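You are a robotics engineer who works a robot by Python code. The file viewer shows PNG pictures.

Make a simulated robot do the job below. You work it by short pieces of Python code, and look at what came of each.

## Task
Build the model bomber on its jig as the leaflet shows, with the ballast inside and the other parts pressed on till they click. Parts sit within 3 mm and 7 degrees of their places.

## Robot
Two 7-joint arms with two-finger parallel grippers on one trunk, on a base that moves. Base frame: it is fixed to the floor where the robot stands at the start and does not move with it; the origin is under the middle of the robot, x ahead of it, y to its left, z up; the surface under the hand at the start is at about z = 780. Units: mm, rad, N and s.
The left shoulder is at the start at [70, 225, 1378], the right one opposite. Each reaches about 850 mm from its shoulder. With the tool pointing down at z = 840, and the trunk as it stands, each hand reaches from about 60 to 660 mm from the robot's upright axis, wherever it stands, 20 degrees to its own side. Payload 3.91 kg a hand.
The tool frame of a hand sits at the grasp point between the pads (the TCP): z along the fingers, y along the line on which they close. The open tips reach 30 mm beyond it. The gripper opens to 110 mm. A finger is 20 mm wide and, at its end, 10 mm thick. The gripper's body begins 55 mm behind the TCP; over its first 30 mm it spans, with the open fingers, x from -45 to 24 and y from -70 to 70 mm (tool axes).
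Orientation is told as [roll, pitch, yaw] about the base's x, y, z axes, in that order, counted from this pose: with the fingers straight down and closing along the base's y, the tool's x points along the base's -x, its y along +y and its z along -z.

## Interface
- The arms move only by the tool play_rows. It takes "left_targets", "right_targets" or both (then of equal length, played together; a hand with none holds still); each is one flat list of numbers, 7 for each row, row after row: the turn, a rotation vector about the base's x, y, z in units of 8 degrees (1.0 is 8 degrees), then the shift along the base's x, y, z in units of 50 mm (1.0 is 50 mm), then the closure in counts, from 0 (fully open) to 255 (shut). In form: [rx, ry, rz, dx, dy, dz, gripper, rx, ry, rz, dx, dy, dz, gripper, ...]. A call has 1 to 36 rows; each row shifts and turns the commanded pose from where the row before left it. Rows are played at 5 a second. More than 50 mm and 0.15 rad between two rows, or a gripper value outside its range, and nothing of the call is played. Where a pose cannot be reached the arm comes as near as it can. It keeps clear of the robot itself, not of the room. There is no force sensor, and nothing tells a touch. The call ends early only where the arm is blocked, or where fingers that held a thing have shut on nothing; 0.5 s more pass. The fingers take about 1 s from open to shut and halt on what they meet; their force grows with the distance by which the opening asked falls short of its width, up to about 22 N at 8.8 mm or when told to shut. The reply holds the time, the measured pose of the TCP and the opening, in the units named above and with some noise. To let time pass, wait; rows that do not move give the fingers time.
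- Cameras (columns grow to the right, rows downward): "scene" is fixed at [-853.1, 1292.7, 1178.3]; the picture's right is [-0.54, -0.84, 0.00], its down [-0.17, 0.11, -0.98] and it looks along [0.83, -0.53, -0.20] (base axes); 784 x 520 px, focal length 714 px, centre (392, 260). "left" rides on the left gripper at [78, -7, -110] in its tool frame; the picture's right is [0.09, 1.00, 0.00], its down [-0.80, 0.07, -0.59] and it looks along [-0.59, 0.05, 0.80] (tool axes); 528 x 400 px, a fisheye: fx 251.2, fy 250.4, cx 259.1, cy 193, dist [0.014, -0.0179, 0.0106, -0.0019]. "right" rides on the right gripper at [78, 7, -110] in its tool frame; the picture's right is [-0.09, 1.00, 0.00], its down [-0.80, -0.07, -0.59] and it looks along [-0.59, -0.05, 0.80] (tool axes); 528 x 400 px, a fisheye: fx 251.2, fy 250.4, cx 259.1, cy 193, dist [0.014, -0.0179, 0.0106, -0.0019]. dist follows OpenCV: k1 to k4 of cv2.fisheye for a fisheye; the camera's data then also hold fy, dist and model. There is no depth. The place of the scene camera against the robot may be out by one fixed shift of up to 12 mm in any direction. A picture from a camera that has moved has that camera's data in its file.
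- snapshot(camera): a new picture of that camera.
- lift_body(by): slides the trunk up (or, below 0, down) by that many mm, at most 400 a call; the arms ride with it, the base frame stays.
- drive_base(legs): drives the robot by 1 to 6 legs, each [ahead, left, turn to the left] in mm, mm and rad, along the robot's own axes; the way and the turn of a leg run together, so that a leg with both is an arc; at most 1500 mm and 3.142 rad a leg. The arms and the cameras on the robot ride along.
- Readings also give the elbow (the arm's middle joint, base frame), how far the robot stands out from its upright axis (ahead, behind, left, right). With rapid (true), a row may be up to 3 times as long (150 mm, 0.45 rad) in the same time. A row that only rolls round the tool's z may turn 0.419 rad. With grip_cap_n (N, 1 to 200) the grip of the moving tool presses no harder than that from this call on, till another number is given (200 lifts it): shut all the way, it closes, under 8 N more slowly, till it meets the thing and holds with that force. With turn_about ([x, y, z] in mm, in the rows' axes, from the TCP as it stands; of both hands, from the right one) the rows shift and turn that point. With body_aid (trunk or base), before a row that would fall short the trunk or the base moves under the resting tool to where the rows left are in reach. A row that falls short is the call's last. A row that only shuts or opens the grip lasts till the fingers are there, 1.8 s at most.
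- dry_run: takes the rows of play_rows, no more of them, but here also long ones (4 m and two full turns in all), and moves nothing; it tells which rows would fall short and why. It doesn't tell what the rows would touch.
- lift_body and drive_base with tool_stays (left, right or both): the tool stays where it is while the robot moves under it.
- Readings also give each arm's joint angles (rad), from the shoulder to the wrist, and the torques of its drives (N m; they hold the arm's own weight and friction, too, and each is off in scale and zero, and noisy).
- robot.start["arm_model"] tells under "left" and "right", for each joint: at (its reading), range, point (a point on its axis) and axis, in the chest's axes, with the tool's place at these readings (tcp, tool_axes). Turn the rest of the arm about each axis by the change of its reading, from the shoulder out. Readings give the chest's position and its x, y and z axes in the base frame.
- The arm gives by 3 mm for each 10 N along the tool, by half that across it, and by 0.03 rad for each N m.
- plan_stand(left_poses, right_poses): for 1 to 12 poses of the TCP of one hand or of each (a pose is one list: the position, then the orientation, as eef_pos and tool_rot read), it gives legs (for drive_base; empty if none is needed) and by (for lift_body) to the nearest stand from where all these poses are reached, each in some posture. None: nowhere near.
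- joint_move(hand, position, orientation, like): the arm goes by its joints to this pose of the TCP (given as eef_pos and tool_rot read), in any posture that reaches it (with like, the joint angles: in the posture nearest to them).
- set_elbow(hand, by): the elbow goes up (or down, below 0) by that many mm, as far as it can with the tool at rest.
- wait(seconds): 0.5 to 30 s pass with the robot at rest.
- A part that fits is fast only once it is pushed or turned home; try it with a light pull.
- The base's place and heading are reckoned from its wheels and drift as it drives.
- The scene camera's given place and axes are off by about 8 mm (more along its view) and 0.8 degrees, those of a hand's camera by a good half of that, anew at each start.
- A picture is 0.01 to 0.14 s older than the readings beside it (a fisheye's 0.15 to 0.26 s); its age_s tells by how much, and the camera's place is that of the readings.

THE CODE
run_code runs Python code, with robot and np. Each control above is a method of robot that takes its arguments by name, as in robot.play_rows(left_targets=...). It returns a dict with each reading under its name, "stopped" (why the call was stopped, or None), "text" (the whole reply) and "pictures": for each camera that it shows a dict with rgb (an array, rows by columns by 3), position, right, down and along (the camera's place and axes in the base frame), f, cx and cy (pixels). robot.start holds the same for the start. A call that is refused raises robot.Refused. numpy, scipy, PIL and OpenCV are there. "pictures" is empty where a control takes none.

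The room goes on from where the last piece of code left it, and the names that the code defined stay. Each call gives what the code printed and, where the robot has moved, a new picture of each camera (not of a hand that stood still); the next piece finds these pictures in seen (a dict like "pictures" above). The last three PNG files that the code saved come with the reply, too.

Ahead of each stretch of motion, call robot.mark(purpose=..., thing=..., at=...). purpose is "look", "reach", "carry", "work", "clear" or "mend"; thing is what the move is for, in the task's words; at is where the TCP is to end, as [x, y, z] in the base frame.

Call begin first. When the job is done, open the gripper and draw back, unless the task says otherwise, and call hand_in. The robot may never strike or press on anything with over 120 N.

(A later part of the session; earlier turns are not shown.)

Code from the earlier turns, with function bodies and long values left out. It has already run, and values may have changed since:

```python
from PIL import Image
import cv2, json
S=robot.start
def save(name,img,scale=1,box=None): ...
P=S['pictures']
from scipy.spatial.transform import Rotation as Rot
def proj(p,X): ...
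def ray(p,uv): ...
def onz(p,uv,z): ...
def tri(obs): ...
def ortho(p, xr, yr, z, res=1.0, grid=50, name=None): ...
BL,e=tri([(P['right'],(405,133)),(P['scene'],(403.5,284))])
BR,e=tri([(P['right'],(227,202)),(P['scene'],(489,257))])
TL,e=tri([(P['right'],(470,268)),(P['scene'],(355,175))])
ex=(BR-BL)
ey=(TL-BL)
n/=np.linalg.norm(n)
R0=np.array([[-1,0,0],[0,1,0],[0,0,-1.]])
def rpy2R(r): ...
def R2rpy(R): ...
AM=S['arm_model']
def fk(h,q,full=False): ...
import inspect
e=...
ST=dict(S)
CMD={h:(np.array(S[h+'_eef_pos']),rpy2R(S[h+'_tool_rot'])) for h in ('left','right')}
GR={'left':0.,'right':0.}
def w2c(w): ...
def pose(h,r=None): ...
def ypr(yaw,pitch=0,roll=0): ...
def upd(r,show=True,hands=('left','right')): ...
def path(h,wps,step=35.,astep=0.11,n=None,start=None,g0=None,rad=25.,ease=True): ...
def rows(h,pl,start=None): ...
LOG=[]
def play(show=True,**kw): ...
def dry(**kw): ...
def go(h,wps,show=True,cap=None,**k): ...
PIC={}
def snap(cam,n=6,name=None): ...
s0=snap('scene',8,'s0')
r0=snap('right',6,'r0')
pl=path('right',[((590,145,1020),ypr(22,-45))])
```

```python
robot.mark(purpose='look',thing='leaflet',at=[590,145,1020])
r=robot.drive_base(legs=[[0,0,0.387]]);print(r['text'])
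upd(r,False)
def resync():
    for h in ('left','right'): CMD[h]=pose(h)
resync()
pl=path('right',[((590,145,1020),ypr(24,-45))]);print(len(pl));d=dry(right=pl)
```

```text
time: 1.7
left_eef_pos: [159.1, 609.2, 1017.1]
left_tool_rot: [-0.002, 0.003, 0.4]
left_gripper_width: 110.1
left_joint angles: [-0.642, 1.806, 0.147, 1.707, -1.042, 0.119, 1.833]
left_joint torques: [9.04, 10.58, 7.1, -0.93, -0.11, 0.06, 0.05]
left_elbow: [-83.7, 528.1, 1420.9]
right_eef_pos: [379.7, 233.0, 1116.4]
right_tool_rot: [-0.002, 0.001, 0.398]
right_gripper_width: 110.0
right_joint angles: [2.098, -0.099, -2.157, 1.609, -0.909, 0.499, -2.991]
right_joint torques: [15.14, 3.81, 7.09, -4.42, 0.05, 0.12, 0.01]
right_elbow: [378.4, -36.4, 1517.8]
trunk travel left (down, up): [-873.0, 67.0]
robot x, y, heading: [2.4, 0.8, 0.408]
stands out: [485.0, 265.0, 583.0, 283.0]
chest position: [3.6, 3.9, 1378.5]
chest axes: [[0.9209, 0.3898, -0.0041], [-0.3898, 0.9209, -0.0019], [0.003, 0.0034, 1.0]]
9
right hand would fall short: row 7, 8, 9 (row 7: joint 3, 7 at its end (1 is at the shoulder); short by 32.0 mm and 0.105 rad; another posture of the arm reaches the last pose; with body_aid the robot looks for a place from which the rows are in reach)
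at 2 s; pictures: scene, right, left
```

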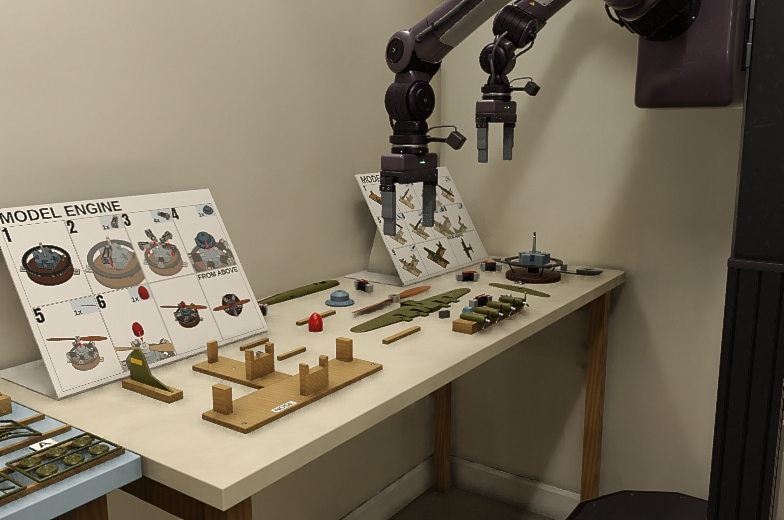

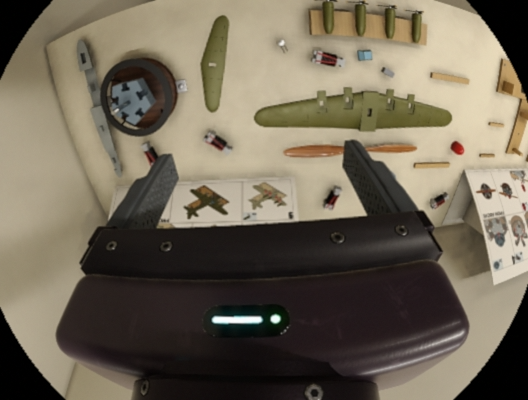

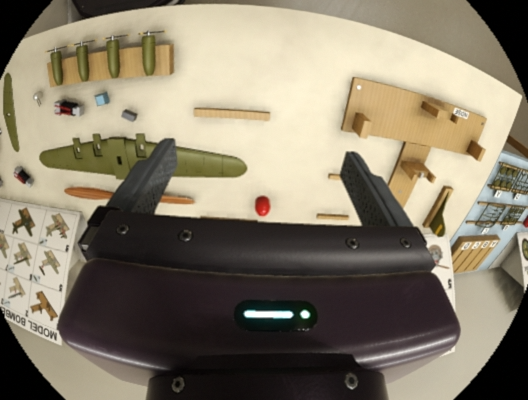

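```python
l1=snap('left',6,'l1');r1=snap('right',6,'r1');s1=snap('scene',6,'s1')
from scipy.optimize import least_squares
TA=np.radians(22.3)
RT=Rot.from_euler('z',TA).as_matrix()
def T2B(u): return np.asarray(u,float)@RT.T
def B2T(x): return np.asarray(x,float)@RT
def chest(): 
    return np.array(ST['chest position']),Rot.from_matrix(np.array(ST['chest axes']).T).as_matrix()
def ik(h,p,R,q0=None,ch=None,w=0.02,qref=None):
    c,C=ch or chest()
    pl=C.T@(np.asarray(p,float)-c);Rl=C.T@R
    lo,hi=np.array(AM[h]['range']).T;mid=(lo+hi)/2;half=(hi-lo)/2
    def f(q):
        a,A=fk(h,q)
        reg=((q-mid)/half)**3 if qref is None else q-qref
        return np.r_[(a-pl)/50,Rot.from_matrix(A@Rl.T).as_rotvec()*4,w*reg]
    s=least_squares(f,np.clip(mid if q0 is None else q0,lo+1e-3,hi-1e-3),bounds=(lo,hi))
    a,A,pts=fk(h,s.x,True)
    return s.x,np.linalg.norm(s.fun[:6])*50,np.min(half-abs(s.x-mid)),pts[3]
def iks(h,p,R,ch=None,n=10):
    lo,hi=np.array(AM[h]['range']).T;out=[];rng=np.random.default_rng(0)
    for i in range(n):
        q,e,m,el=ik(h,p,R,lo+(hi-lo)*rng.random(7),ch)
        if e<1 and not any(abs(q-o[0]).max()<0.15 for o in out): out.append((q,m,el))
    out.sort(key=lambda o:-o[1])
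    for q,m,el in out: print('   ',q.round(2),'margin %.2f'%m,'elbow',el.round())
    return out
np.set_printoptions(suppress=True,linewidth=200)
print('leaflet');iks('right',(590,145,1020),ypr(24,-45))
print('fus above');iks('right',T2B((451,-269,950)),ypr(22))
print('fus');iks('right',T2B((451,-269,810)),ypr(22))
def orthoT(p,ur,vr,z,res=1.0,grid=50,name=None):
    q=dict(p)
    for k in ('position','right','down','along'): q[k]=B2T(p[k])
    return ortho(q,ur,vr,z,res,grid,name)
orthoT(l1,(230,700),(-50,1050),780,0.7,50,'a.png');orthoT(r1,(230,850),(-400,700),780,0.7,50,'b.png');
```

```text
leaflet
    [ 0.53  0.5  -0.87  1.67 -0.25 -1.1   1.18] margin 0.84 elbow [ 213. -359. -227.]
fus above
    [ 1.34  0.93 -1.81  1.66 -1.16 -0.18  2.3 ] margin 0.30 elbow [ 254. -457.  -49.]
    [ 0.03  0.1  -0.03  1.76  0.44 -1.81 -0.39] margin 0.20 elbow [  95. -258. -298.]
    [ 1.83 -0.4   2.55  1.74  0.68  0.11 -2.82] margin 0.00 elbow [ 340. -122.   56.]
fus
    [ 0.1   0.2   0.06  1.28 -0.84 -1.31  0.76] margin 0.60 elbow [ 116. -289. -290.]
    [ 0.76  0.74 -1.33  1.23 -1.03 -0.41  1.89] margin 0.44 elbow [ 231. -415. -167.]
    [ 1.3  -0.4   2.29  1.3   0.71 -0.05 -2.53] margin 0.00 elbow [ 334. -125.  -86.]
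at 2 s; pictures: a.png, b.png
```

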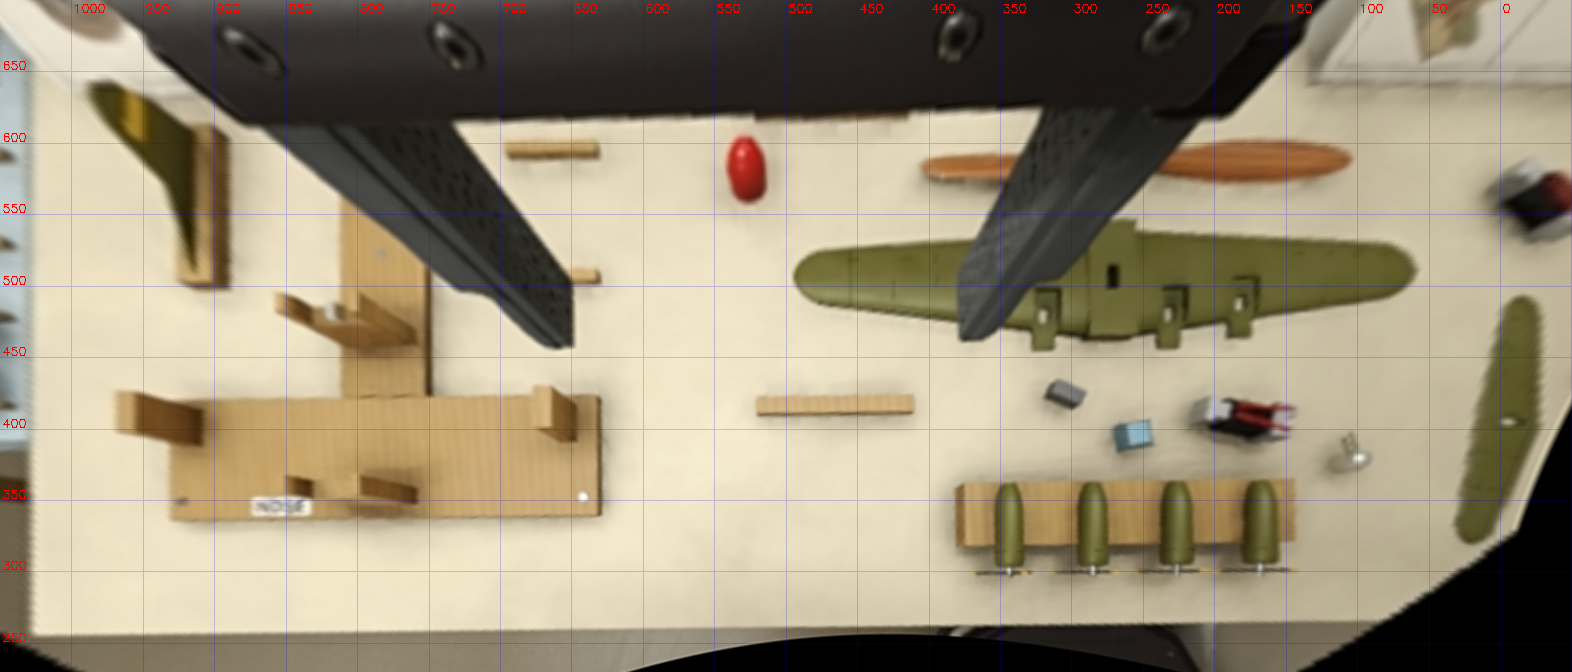

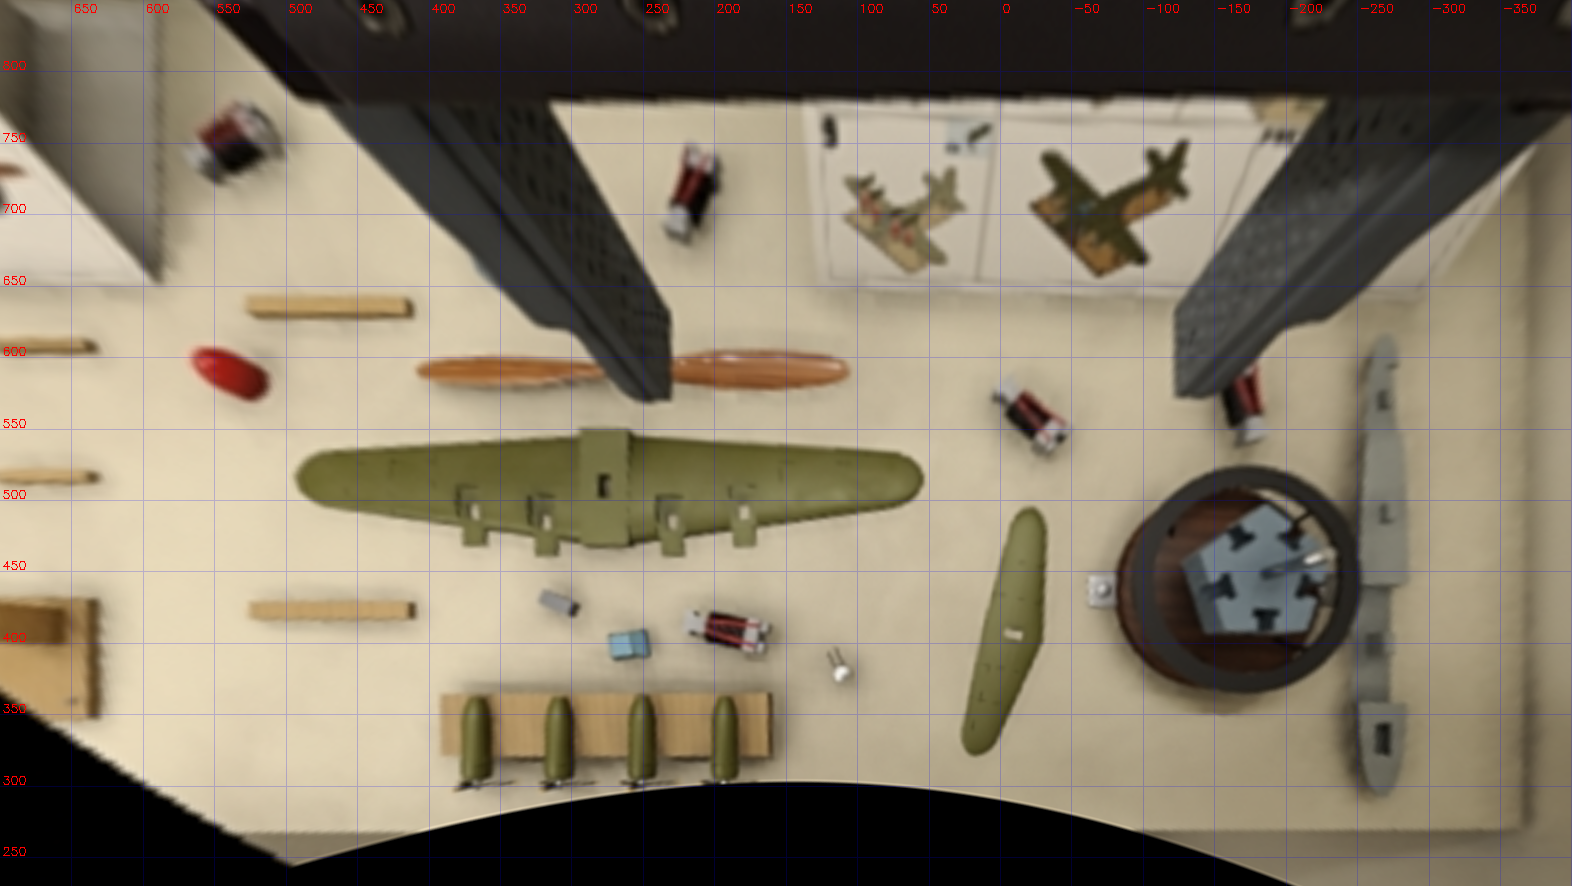

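```python
qa=np.array(ST['right_joint angles']);qb,e,m,el=ik('right',(590,145,1020),ypr(24,-45),q0=[0.53,0.5,-0.87,1.67,-0.25,-1.1,1.18],qref=np.array([0.8,0.7,-1.2,1.67,-0.5,-0.8,1.6]));print(qb,e,m,el)
c,C=chest()
for t in np.linspace(0,1,11):
    p,R=fk('right',qa+(qb-qa)*t);p=C@p+c;R=C@R
    d=min((p+R@np.array(o)-BL)@n for o in [(0,65,30),(0,-65,30),(90,0,-110),(-45,70,-55),(-45,-70,-55)])
    print(round(t,1),B2T(p).round(),B2T(R[:,2]).round(2),round(d))
CAMT={'left':(np.array([78,-7,-110.]),np.array([[0.089,0.996,0],[-0.8,0.072,-0.594],[-0.591,0.053,0.804]])),'right':(np.array([78,7,-110.]),np.array([[-0.089,0.996,0],[-0.8,-0.072,-0.594],[-0.591,-0.053,0.804]]))}
def virt(h,p,R):
    q=dict(P[h]);o,A=CAMT[h];q['position']=np.asarray(p)+R@o;q['right'],q['down'],q['along']=A@R.T;return q
v=virt('right',(590,145,1020),ypr(24,-45));print(proj(v,[BL,BR,TL,TL+ex,BL+0.88*ey+ex/2,BL+ex/2]).round())
```

```text
[ 0.81421186  0.60740658 -1.1782437   1.65654968 -0.50054466 -1.02673881  1.66808339] 0.002154446270063256 0.8567203162711565 [ 257.68128703 -384.23992029 -170.61191032]
0.0 [ 434.   68. 1119.] [ 0.  0. -1.] 341
0.1 [ 429.  106. 1107.] [ 0.01  0.18 -0.98] 323
0.2 [ 431.  138. 1105.] [ 0.04  0.34 -0.94] 300
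0.3 [ 443.  161. 1108.] [ 0.09  0.48 -0.87] 277
0.4 [ 463.  170. 1112.] [ 0.18  0.57 -0.8 ] 260
0.5 [ 491.  165. 1113.] [ 0.29  0.61 -0.73] 249
0.6 [ 524.  143. 1108.] [ 0.42  0.6  -0.68] 241
0.7 [ 556.  105. 1096.] [ 0.54  0.53 -0.66] 205
0.8 [ 582.   52. 1075.] [ 0.64  0.4  -0.66] 154
0.9 [ 598.  -14. 1049.] [ 0.7   0.22 -0.68] 128
1.0 [ 601.  -90. 1020.] [ 0.71  0.02 -0.71] 129
[[414.   3.]
 [ 87.  21.]
 [411. 214.]
 [120. 231.]
 [266. 200.]
 [250. -14.]]
at 2 s; pictures: none, as the robot has not moved
```

```python
robot.mark(purpose='look',thing='leaflet',at=[589,145,1012])
r=robot.joint_move(hand='right',position=[589,145,1012],orientation=list(np.radians([0,-42,24])),like=[float(x) for x in qb]);upd(r)
CMD['right']=(np.array([589,145,1012.]),ypr(24,-42))
r2=snap('right',10,'r2')
def leaf(p,a=(0,1),b=(0,1),W=1600,name='a.png'):
    H=int(W*(b[1]-b[0])*299/((a[1]-a[0])*426))
    A,B=np.meshgrid(np.linspace(*a,W),np.linspace(b[1],b[0],H))
    uv=proj(p,BL+A[...,None]*ex+B[...,None]*ey).astype(np.float32)
    im=cv2.remap(p['rgb'].astype(np.float32),uv[...,0],uv[...,1],cv2.INTER_LANCZOS4)
    Image.fromarray(np.clip(im,0,255).astype(np.uint8)).save(name)
leaf(r2)
```

```text
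t 5.9 stopped: stopped (right hand): the arm was blocked; the commanded pose is now the measured one
  left [158.4, 609.9, 1015.1] [-0.23  0.17 22.92] w 110.1 cmd [ 159.1  609.2 1017.1] q [-0.637, 1.805, 0.147, 1.71, -1.047, 0.117, 1.833]
  right [481.1, 310.4, 1090.4] [-45.26 -16.56 140.03] w 110.0 cmd [ 379.7  233.  1116.4] q [1.121, 0.393, -1.365, 1.634, -0.677, -0.606, 0.365]
at 6 s; pictures: scene, right, a.png
```

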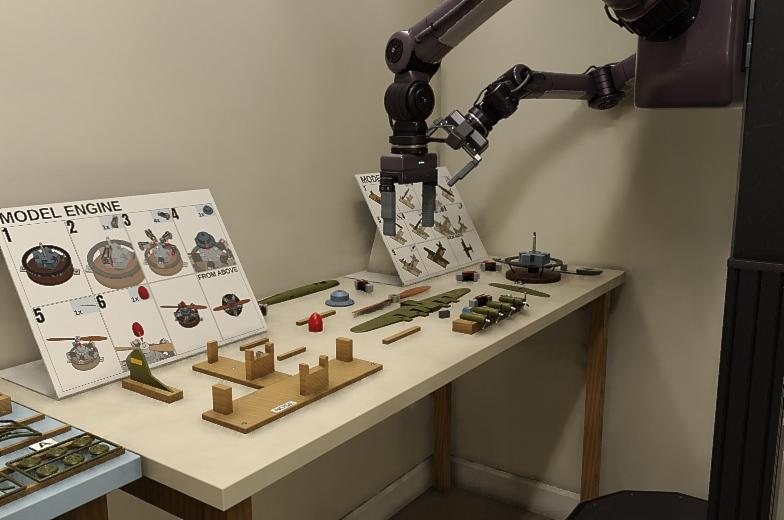

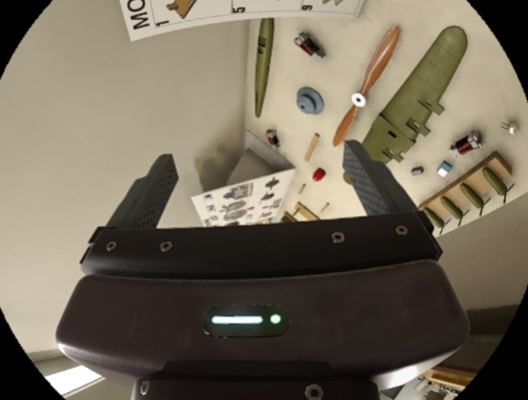

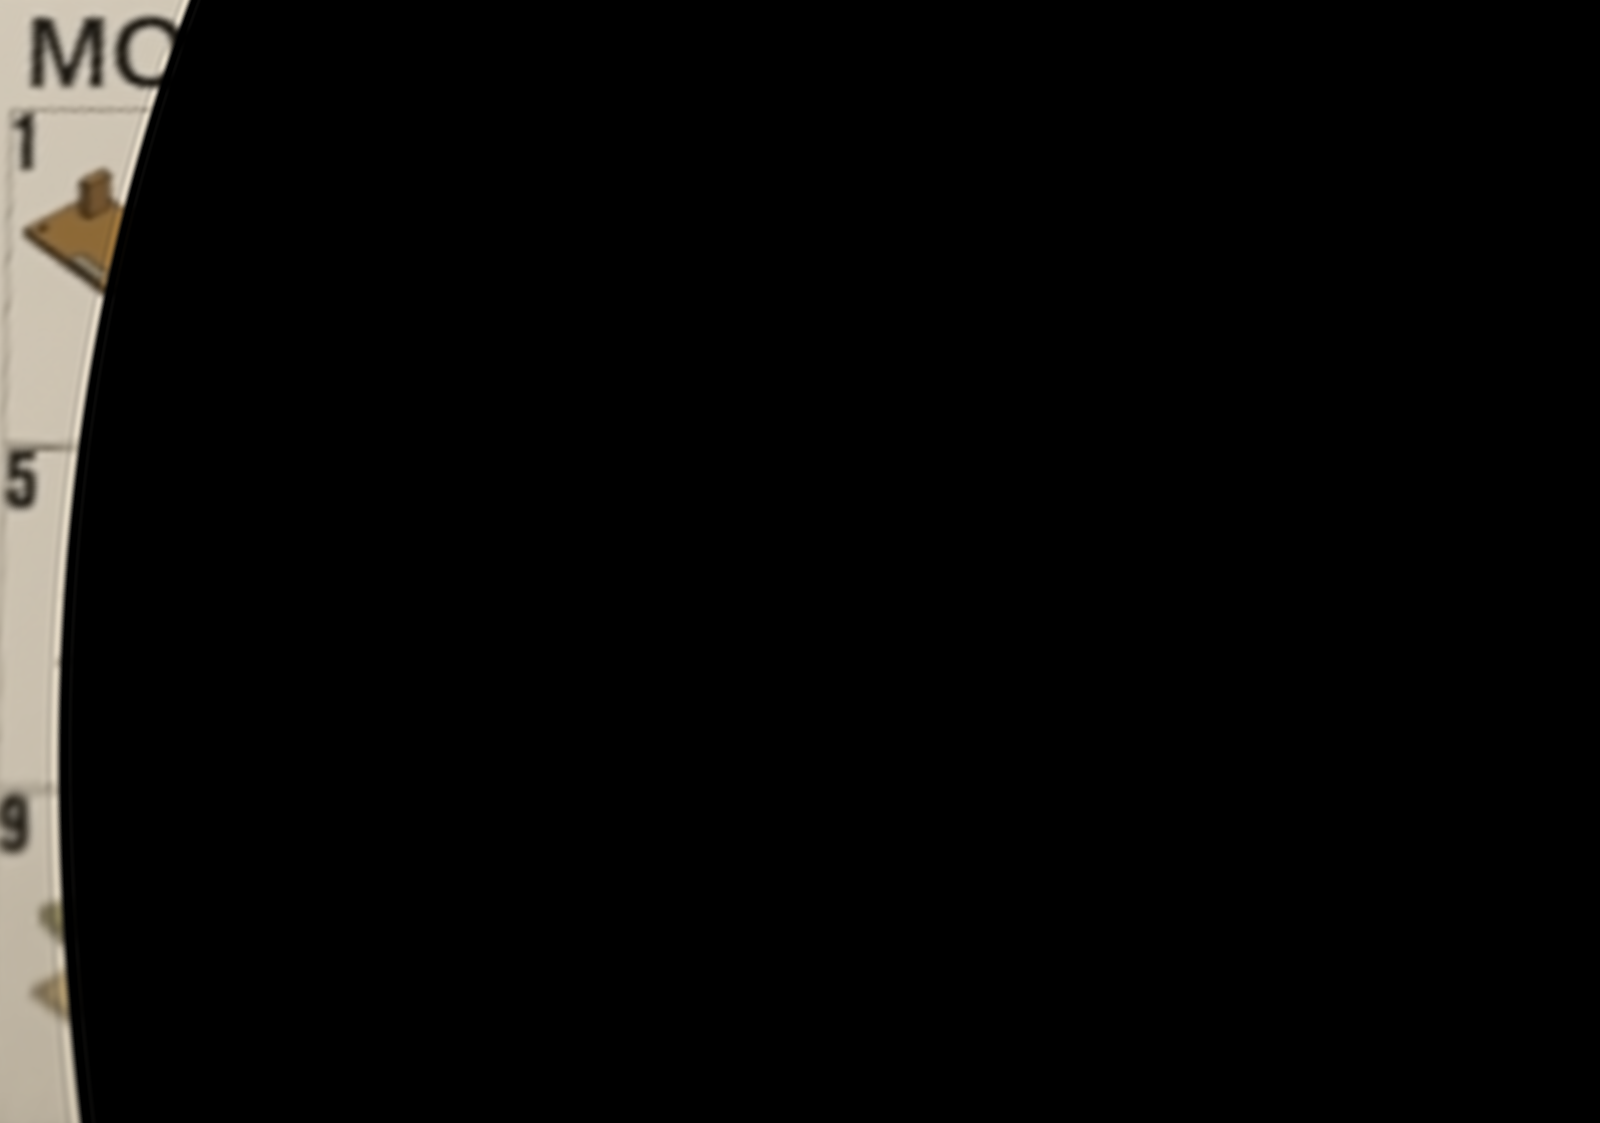

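```python
print(r['text'])
resync()
s2=snap('scene',6,'s2')
save('a.png',np.clip(abs(s2['rgb']-s1['rgb'])*4,0,255),2)
save('b.png',np.clip((s2['rgb']/255.)**0.6*255,0,255),3.5,(340,0,784,280))
pl=path('right',[((589,145,1012),ypr(24,-42))],astep=0.14);print(len(pl));d=dry(right=pl)
for p,R,g in pl:
    print(round(min((p+R@np.array(o)-BL)@n for o in [(0,65,30),(0,-65,30),(90,0,-110),(-45,70,-55),(-45,-70,-55)])),end=' ')
```

```text
time: 5.9
left_eef_pos: [158.4, 609.9, 1015.1]
left_tool_rot: [-0.004, 0.003, 0.4]
left_gripper_width: 110.1
left_joint angles: [-0.637, 1.805, 0.147, 1.71, -1.047, 0.117, 1.833]
left_joint torques: [9.35, 10.64, 7.58, -0.81, -0.08, 0.04, 0.11]
left_elbow: [-83.7, 528.1, 1420.9]
right_eef_pos: [481.1, 310.4, 1090.4]
right_tool_rot: [-0.79, -0.289, 2.444]
right_gripper_width: 110.0
right_joint angles: [1.121, 0.393, -1.365, 1.634, -0.677, -0.606, 0.365]
right_joint torques: [15.58, 0.33, 9.91, 2.97, 1.55, 0.04, -0.07]
right_elbow: [426.2, -169.4, 1255.3]
trunk travel left (down, up): [-872.0, 68.0]
robot x, y, heading: [2.4, 0.9, 0.408]
stands out: [631.0, 265.0, 586.0, 386.0]
chest position: [2.4, 6.2, 1377.0]
chest axes: [[0.9209, 0.3899, -0.004], [-0.3899, 0.9209, -0.0036], [0.0023, 0.0048, 1.0]]
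stopped (right hand): the arm was blocked; the commanded pose is now the measured one
14
every row is in reach
185 177 168 161 154 148 143 138 135 132 130 128 127 126
at 6 s; pictures: scene, a.png, b.png
```

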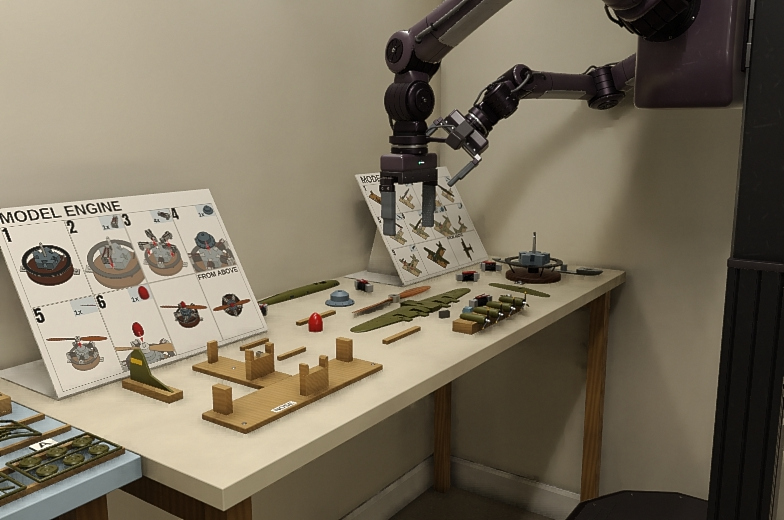

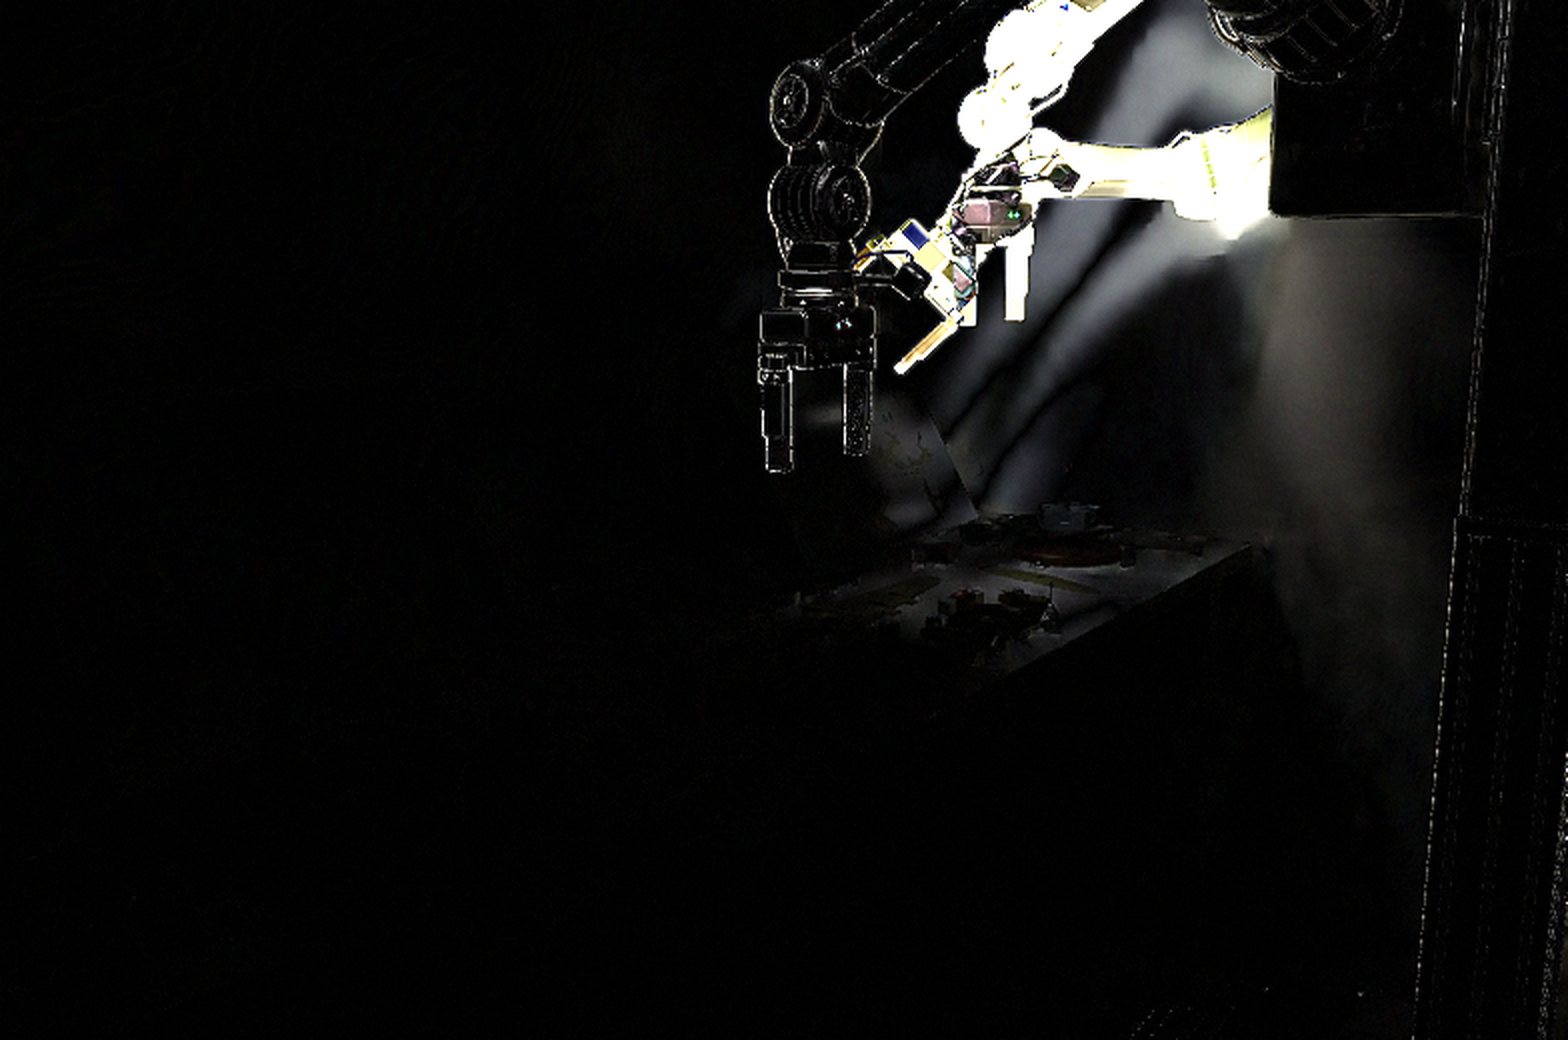

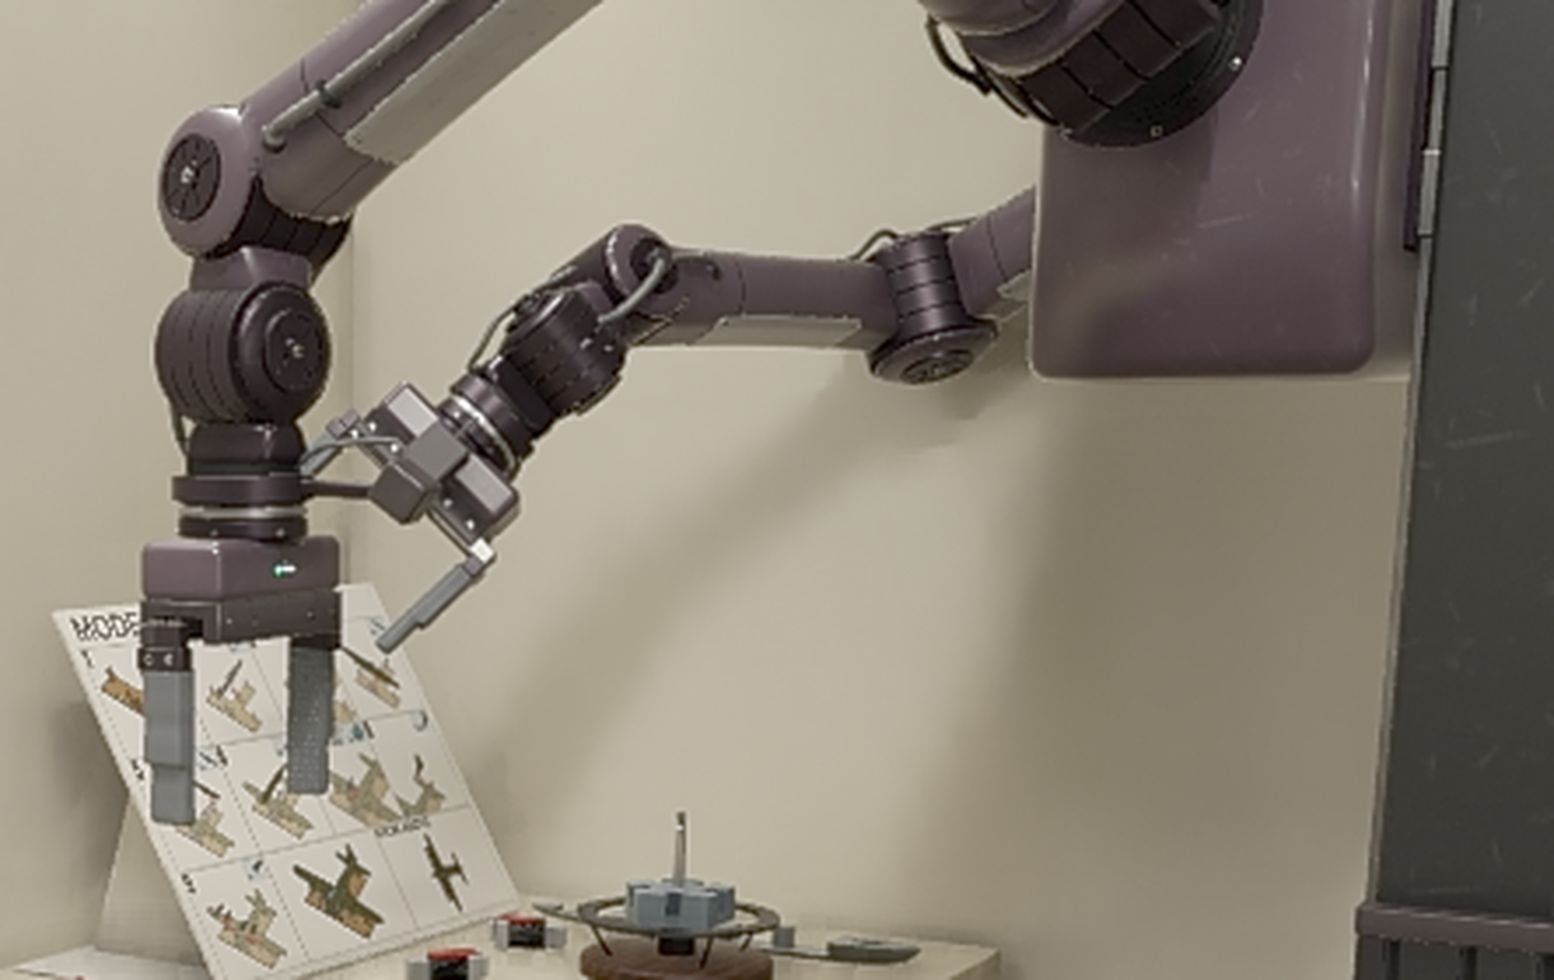

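```python
robot.mark(purpose='mend',thing='elbow clear of the wall',at=[float(x) for x in CMD['right'][0]+T2B((0,230,0))])
r=robot.drive_base(legs=[[0,230,0]]);print(r['text']);upd(r,False);resync()
pl=path('right',[((589,145,1012),ypr(22,-42))],step=42,astep=0.14);print(len(pl));d=dry(right=pl)
for p,R,g in pl:
    print(round(min((p+R@np.array(o)-BL)@n for o in [(0,65,30),(0,-65,30),(90,0,-110),(-45,70,-55),(-45,-70,-55)])),end=' ')
r3=snap('right',6,'r3');l3=snap('left',6,'l3')
orthoT(l3,(230,700),(450,1050),780,0.4,50,'a.png');
```

```text
time: 8.4
left_eef_pos: [69.4, 824.8, 1016.2]
left_tool_rot: [-0.004, 0.004, 0.399]
left_gripper_width: 110.1
left_joint angles: [-0.642, 1.806, 0.148, 1.705, -1.044, 0.122, 1.833]
left_joint torques: [9.15, 11.53, 7.35, -0.73, -0.12, 0.01, 0.18]
left_elbow: [-169.1, 738.9, 1424.5]
right_eef_pos: [393.6, 524.9, 1091.6]
right_tool_rot: [-0.792, -0.282, 2.442]
right_gripper_width: 110.0
right_joint angles: [1.122, 0.387, -1.368, 1.632, -0.677, -0.613, 0.363]
right_joint torques: [16.52, -0.33, 9.93, 3.0, 1.56, 0.21, -0.05]
right_elbow: [337.9, 47.7, 1257.3]
trunk travel left (down, up): [-872.0, 68.0]
robot x, y, heading: [-91.3, 213.7, 0.394]
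stands out: [631.0, 265.0, 585.0, 385.0]
chest position: [-85.9, 221.7, 1376.8]
chest axes: [[0.9219, 0.3875, -0.0038], [-0.3875, 0.9219, -0.0031], [0.0024, 0.0043, 1.0]]
15
every row is in reach
189 181 173 166 159 153 148 143 139 136 134 131 130 129 128
at 8 s; pictures: scene, right, left, a.png
```

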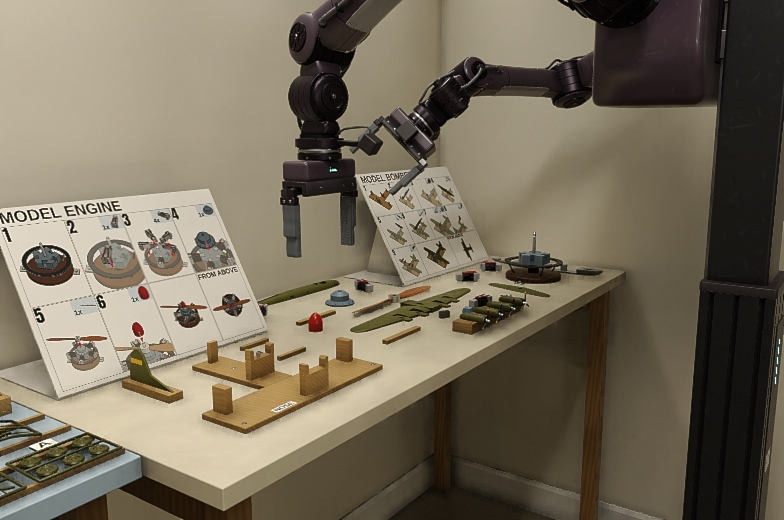

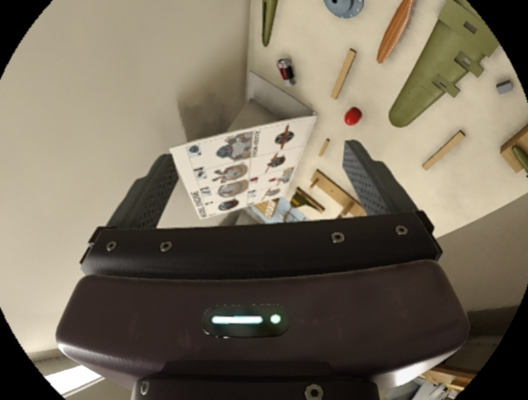

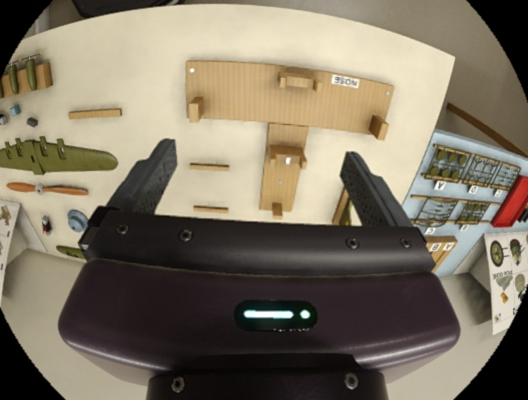

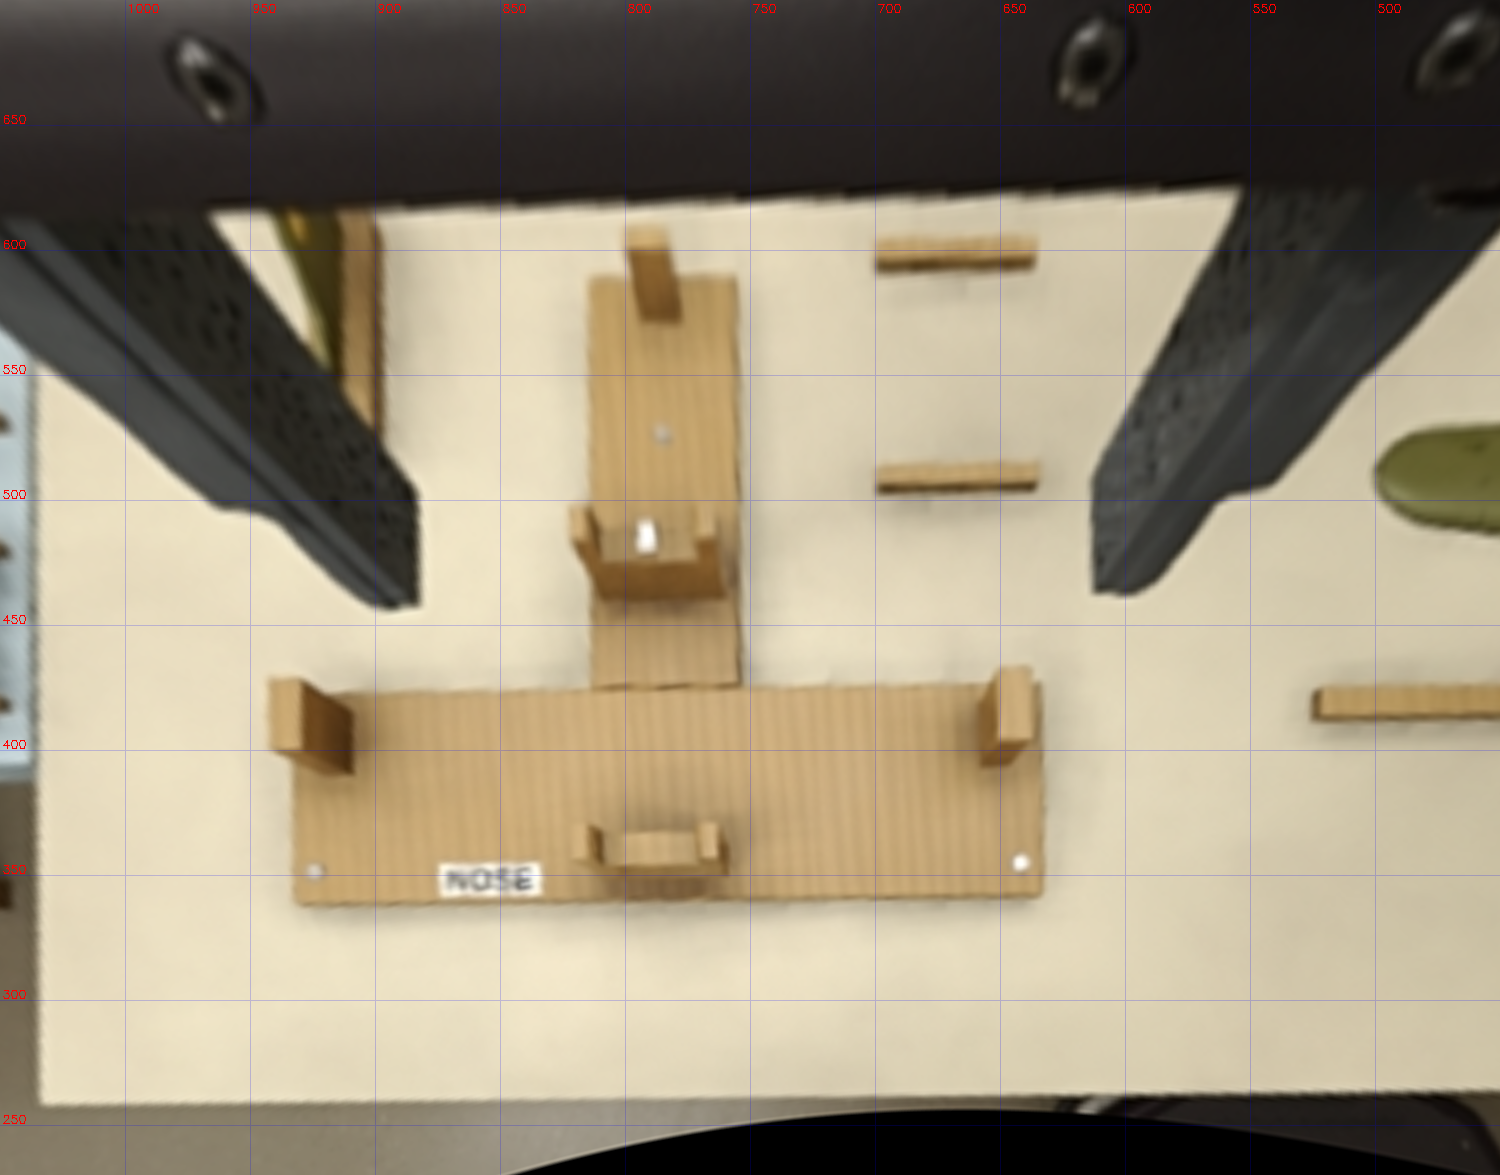

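```python
robot.mark(purpose='look',thing='leaflet',at=[589,145,1012])
r=play(right=pl);print(B2T(r['right_elbow']),r['stands out'])
r4=snap('right',10,'r4')
leaf(r4)
```

```text
t 12.4 stopped: None
  right [588.7, 145.3, 1012.2] [ -0.57 -42.    22.35] w 110.0 cmd [ 589.  145. 1012.] q [0.649, 1.093, -0.951, 1.686, -0.555, -0.588, 1.599]
[ 175.86616733 -251.11441852 1260.8       ] [625.0, 265.0, 581.0, 558.0]
at 12 s; pictures: scene, right, a.png
```

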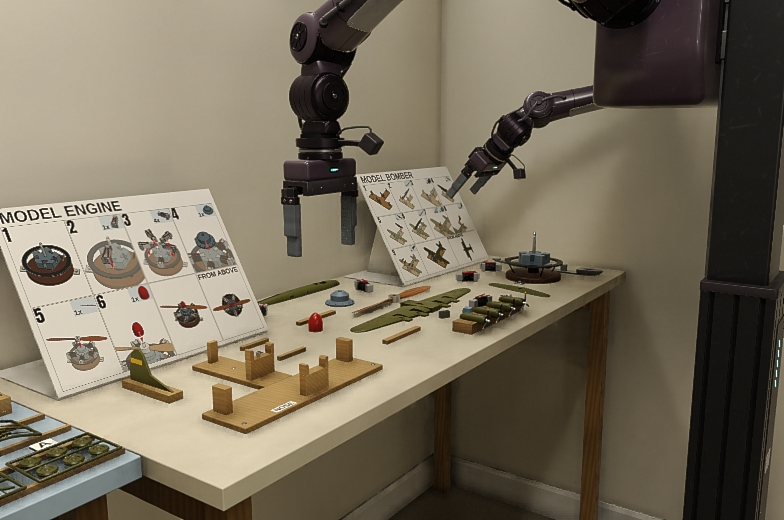

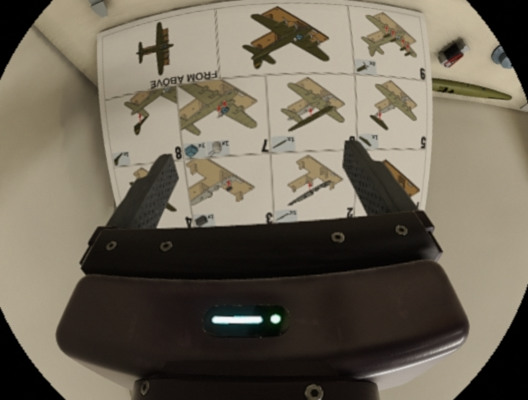

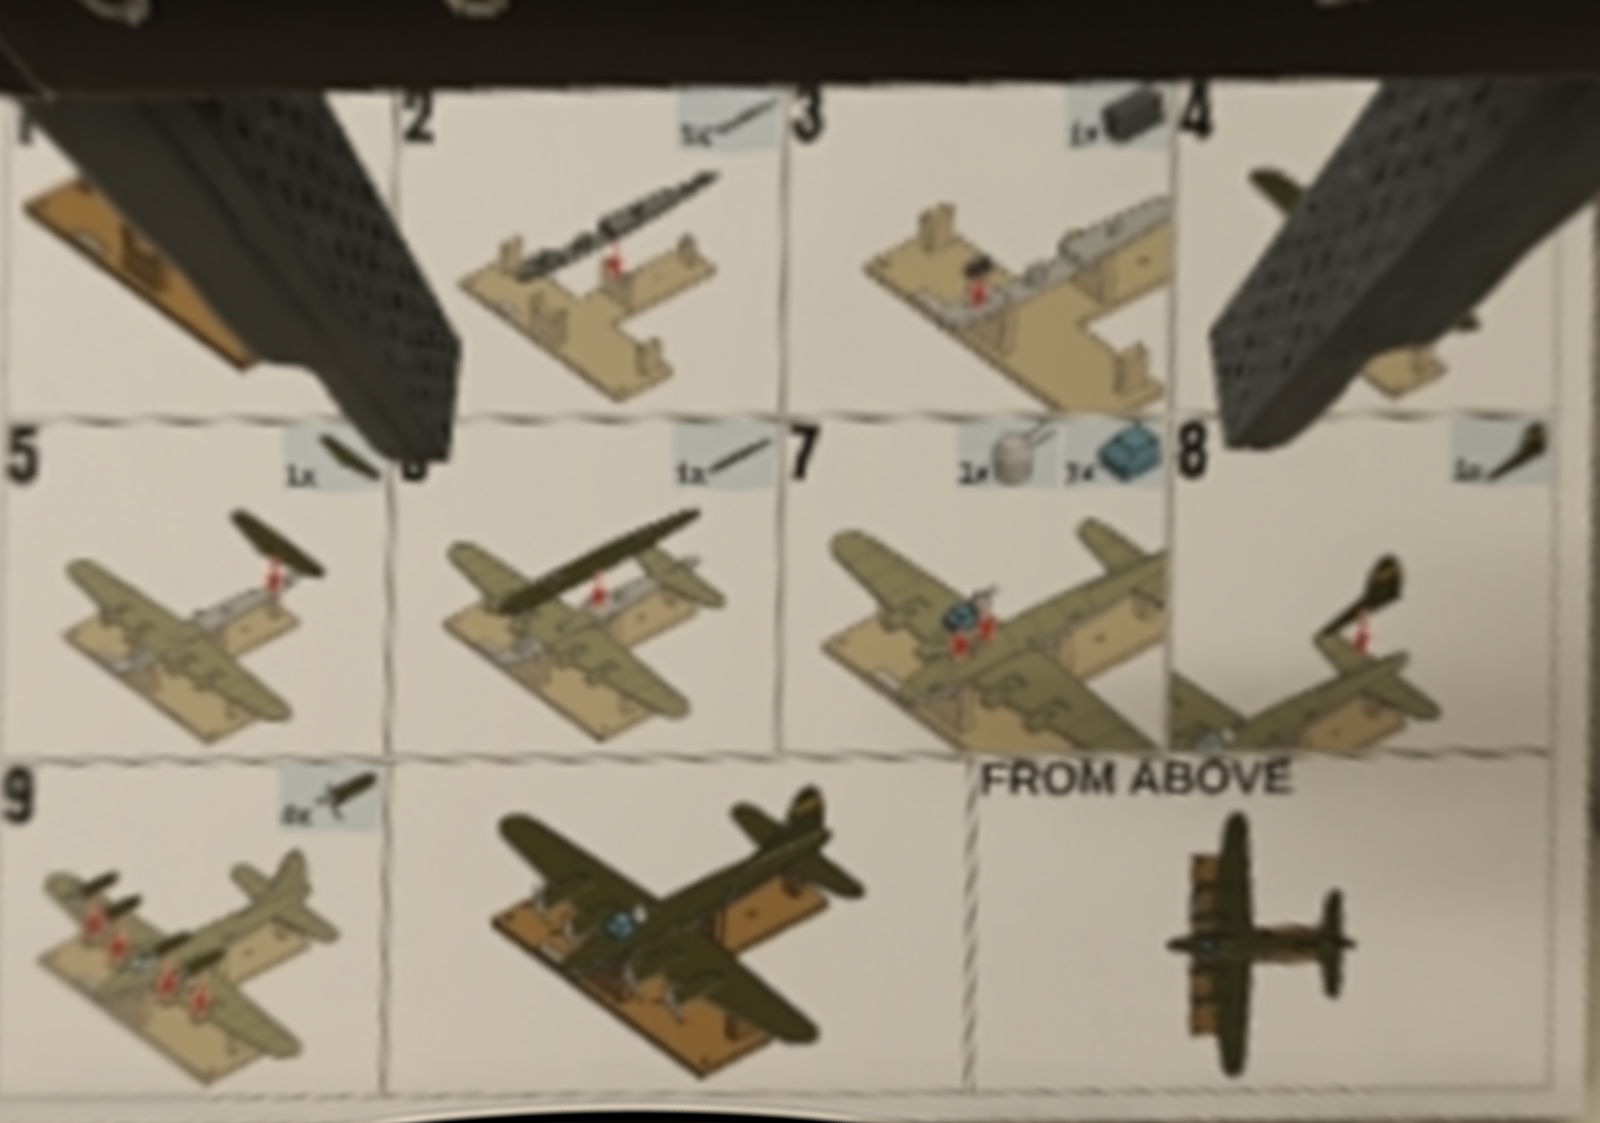

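```python
def sharp(img,s=0.9,it=15):
    im=np.asarray(img,np.float32)+1;e=im.copy()
    for i in range(it):
        e*=cv2.GaussianBlur(im/cv2.GaussianBlur(e,(0,0),s),(0,0),s)
    return np.clip(e-1,0,255)
r4=snap('right',20,'r4')
q=dict(r4);q['rgb']=(sharp(r4['rgb'])/255)**0.7*255
leaf(q,(0.48,0.98),(0.32,0.64),1500,'a.png');leaf(q,(0.25,0.95),(0.02,0.33),1600,'b.png');leaf(q,(0.0,0.75),(0.32,0.93),1600,'c.png')
```

```text
at 12 s; pictures: a.png, b.png, c.png
```

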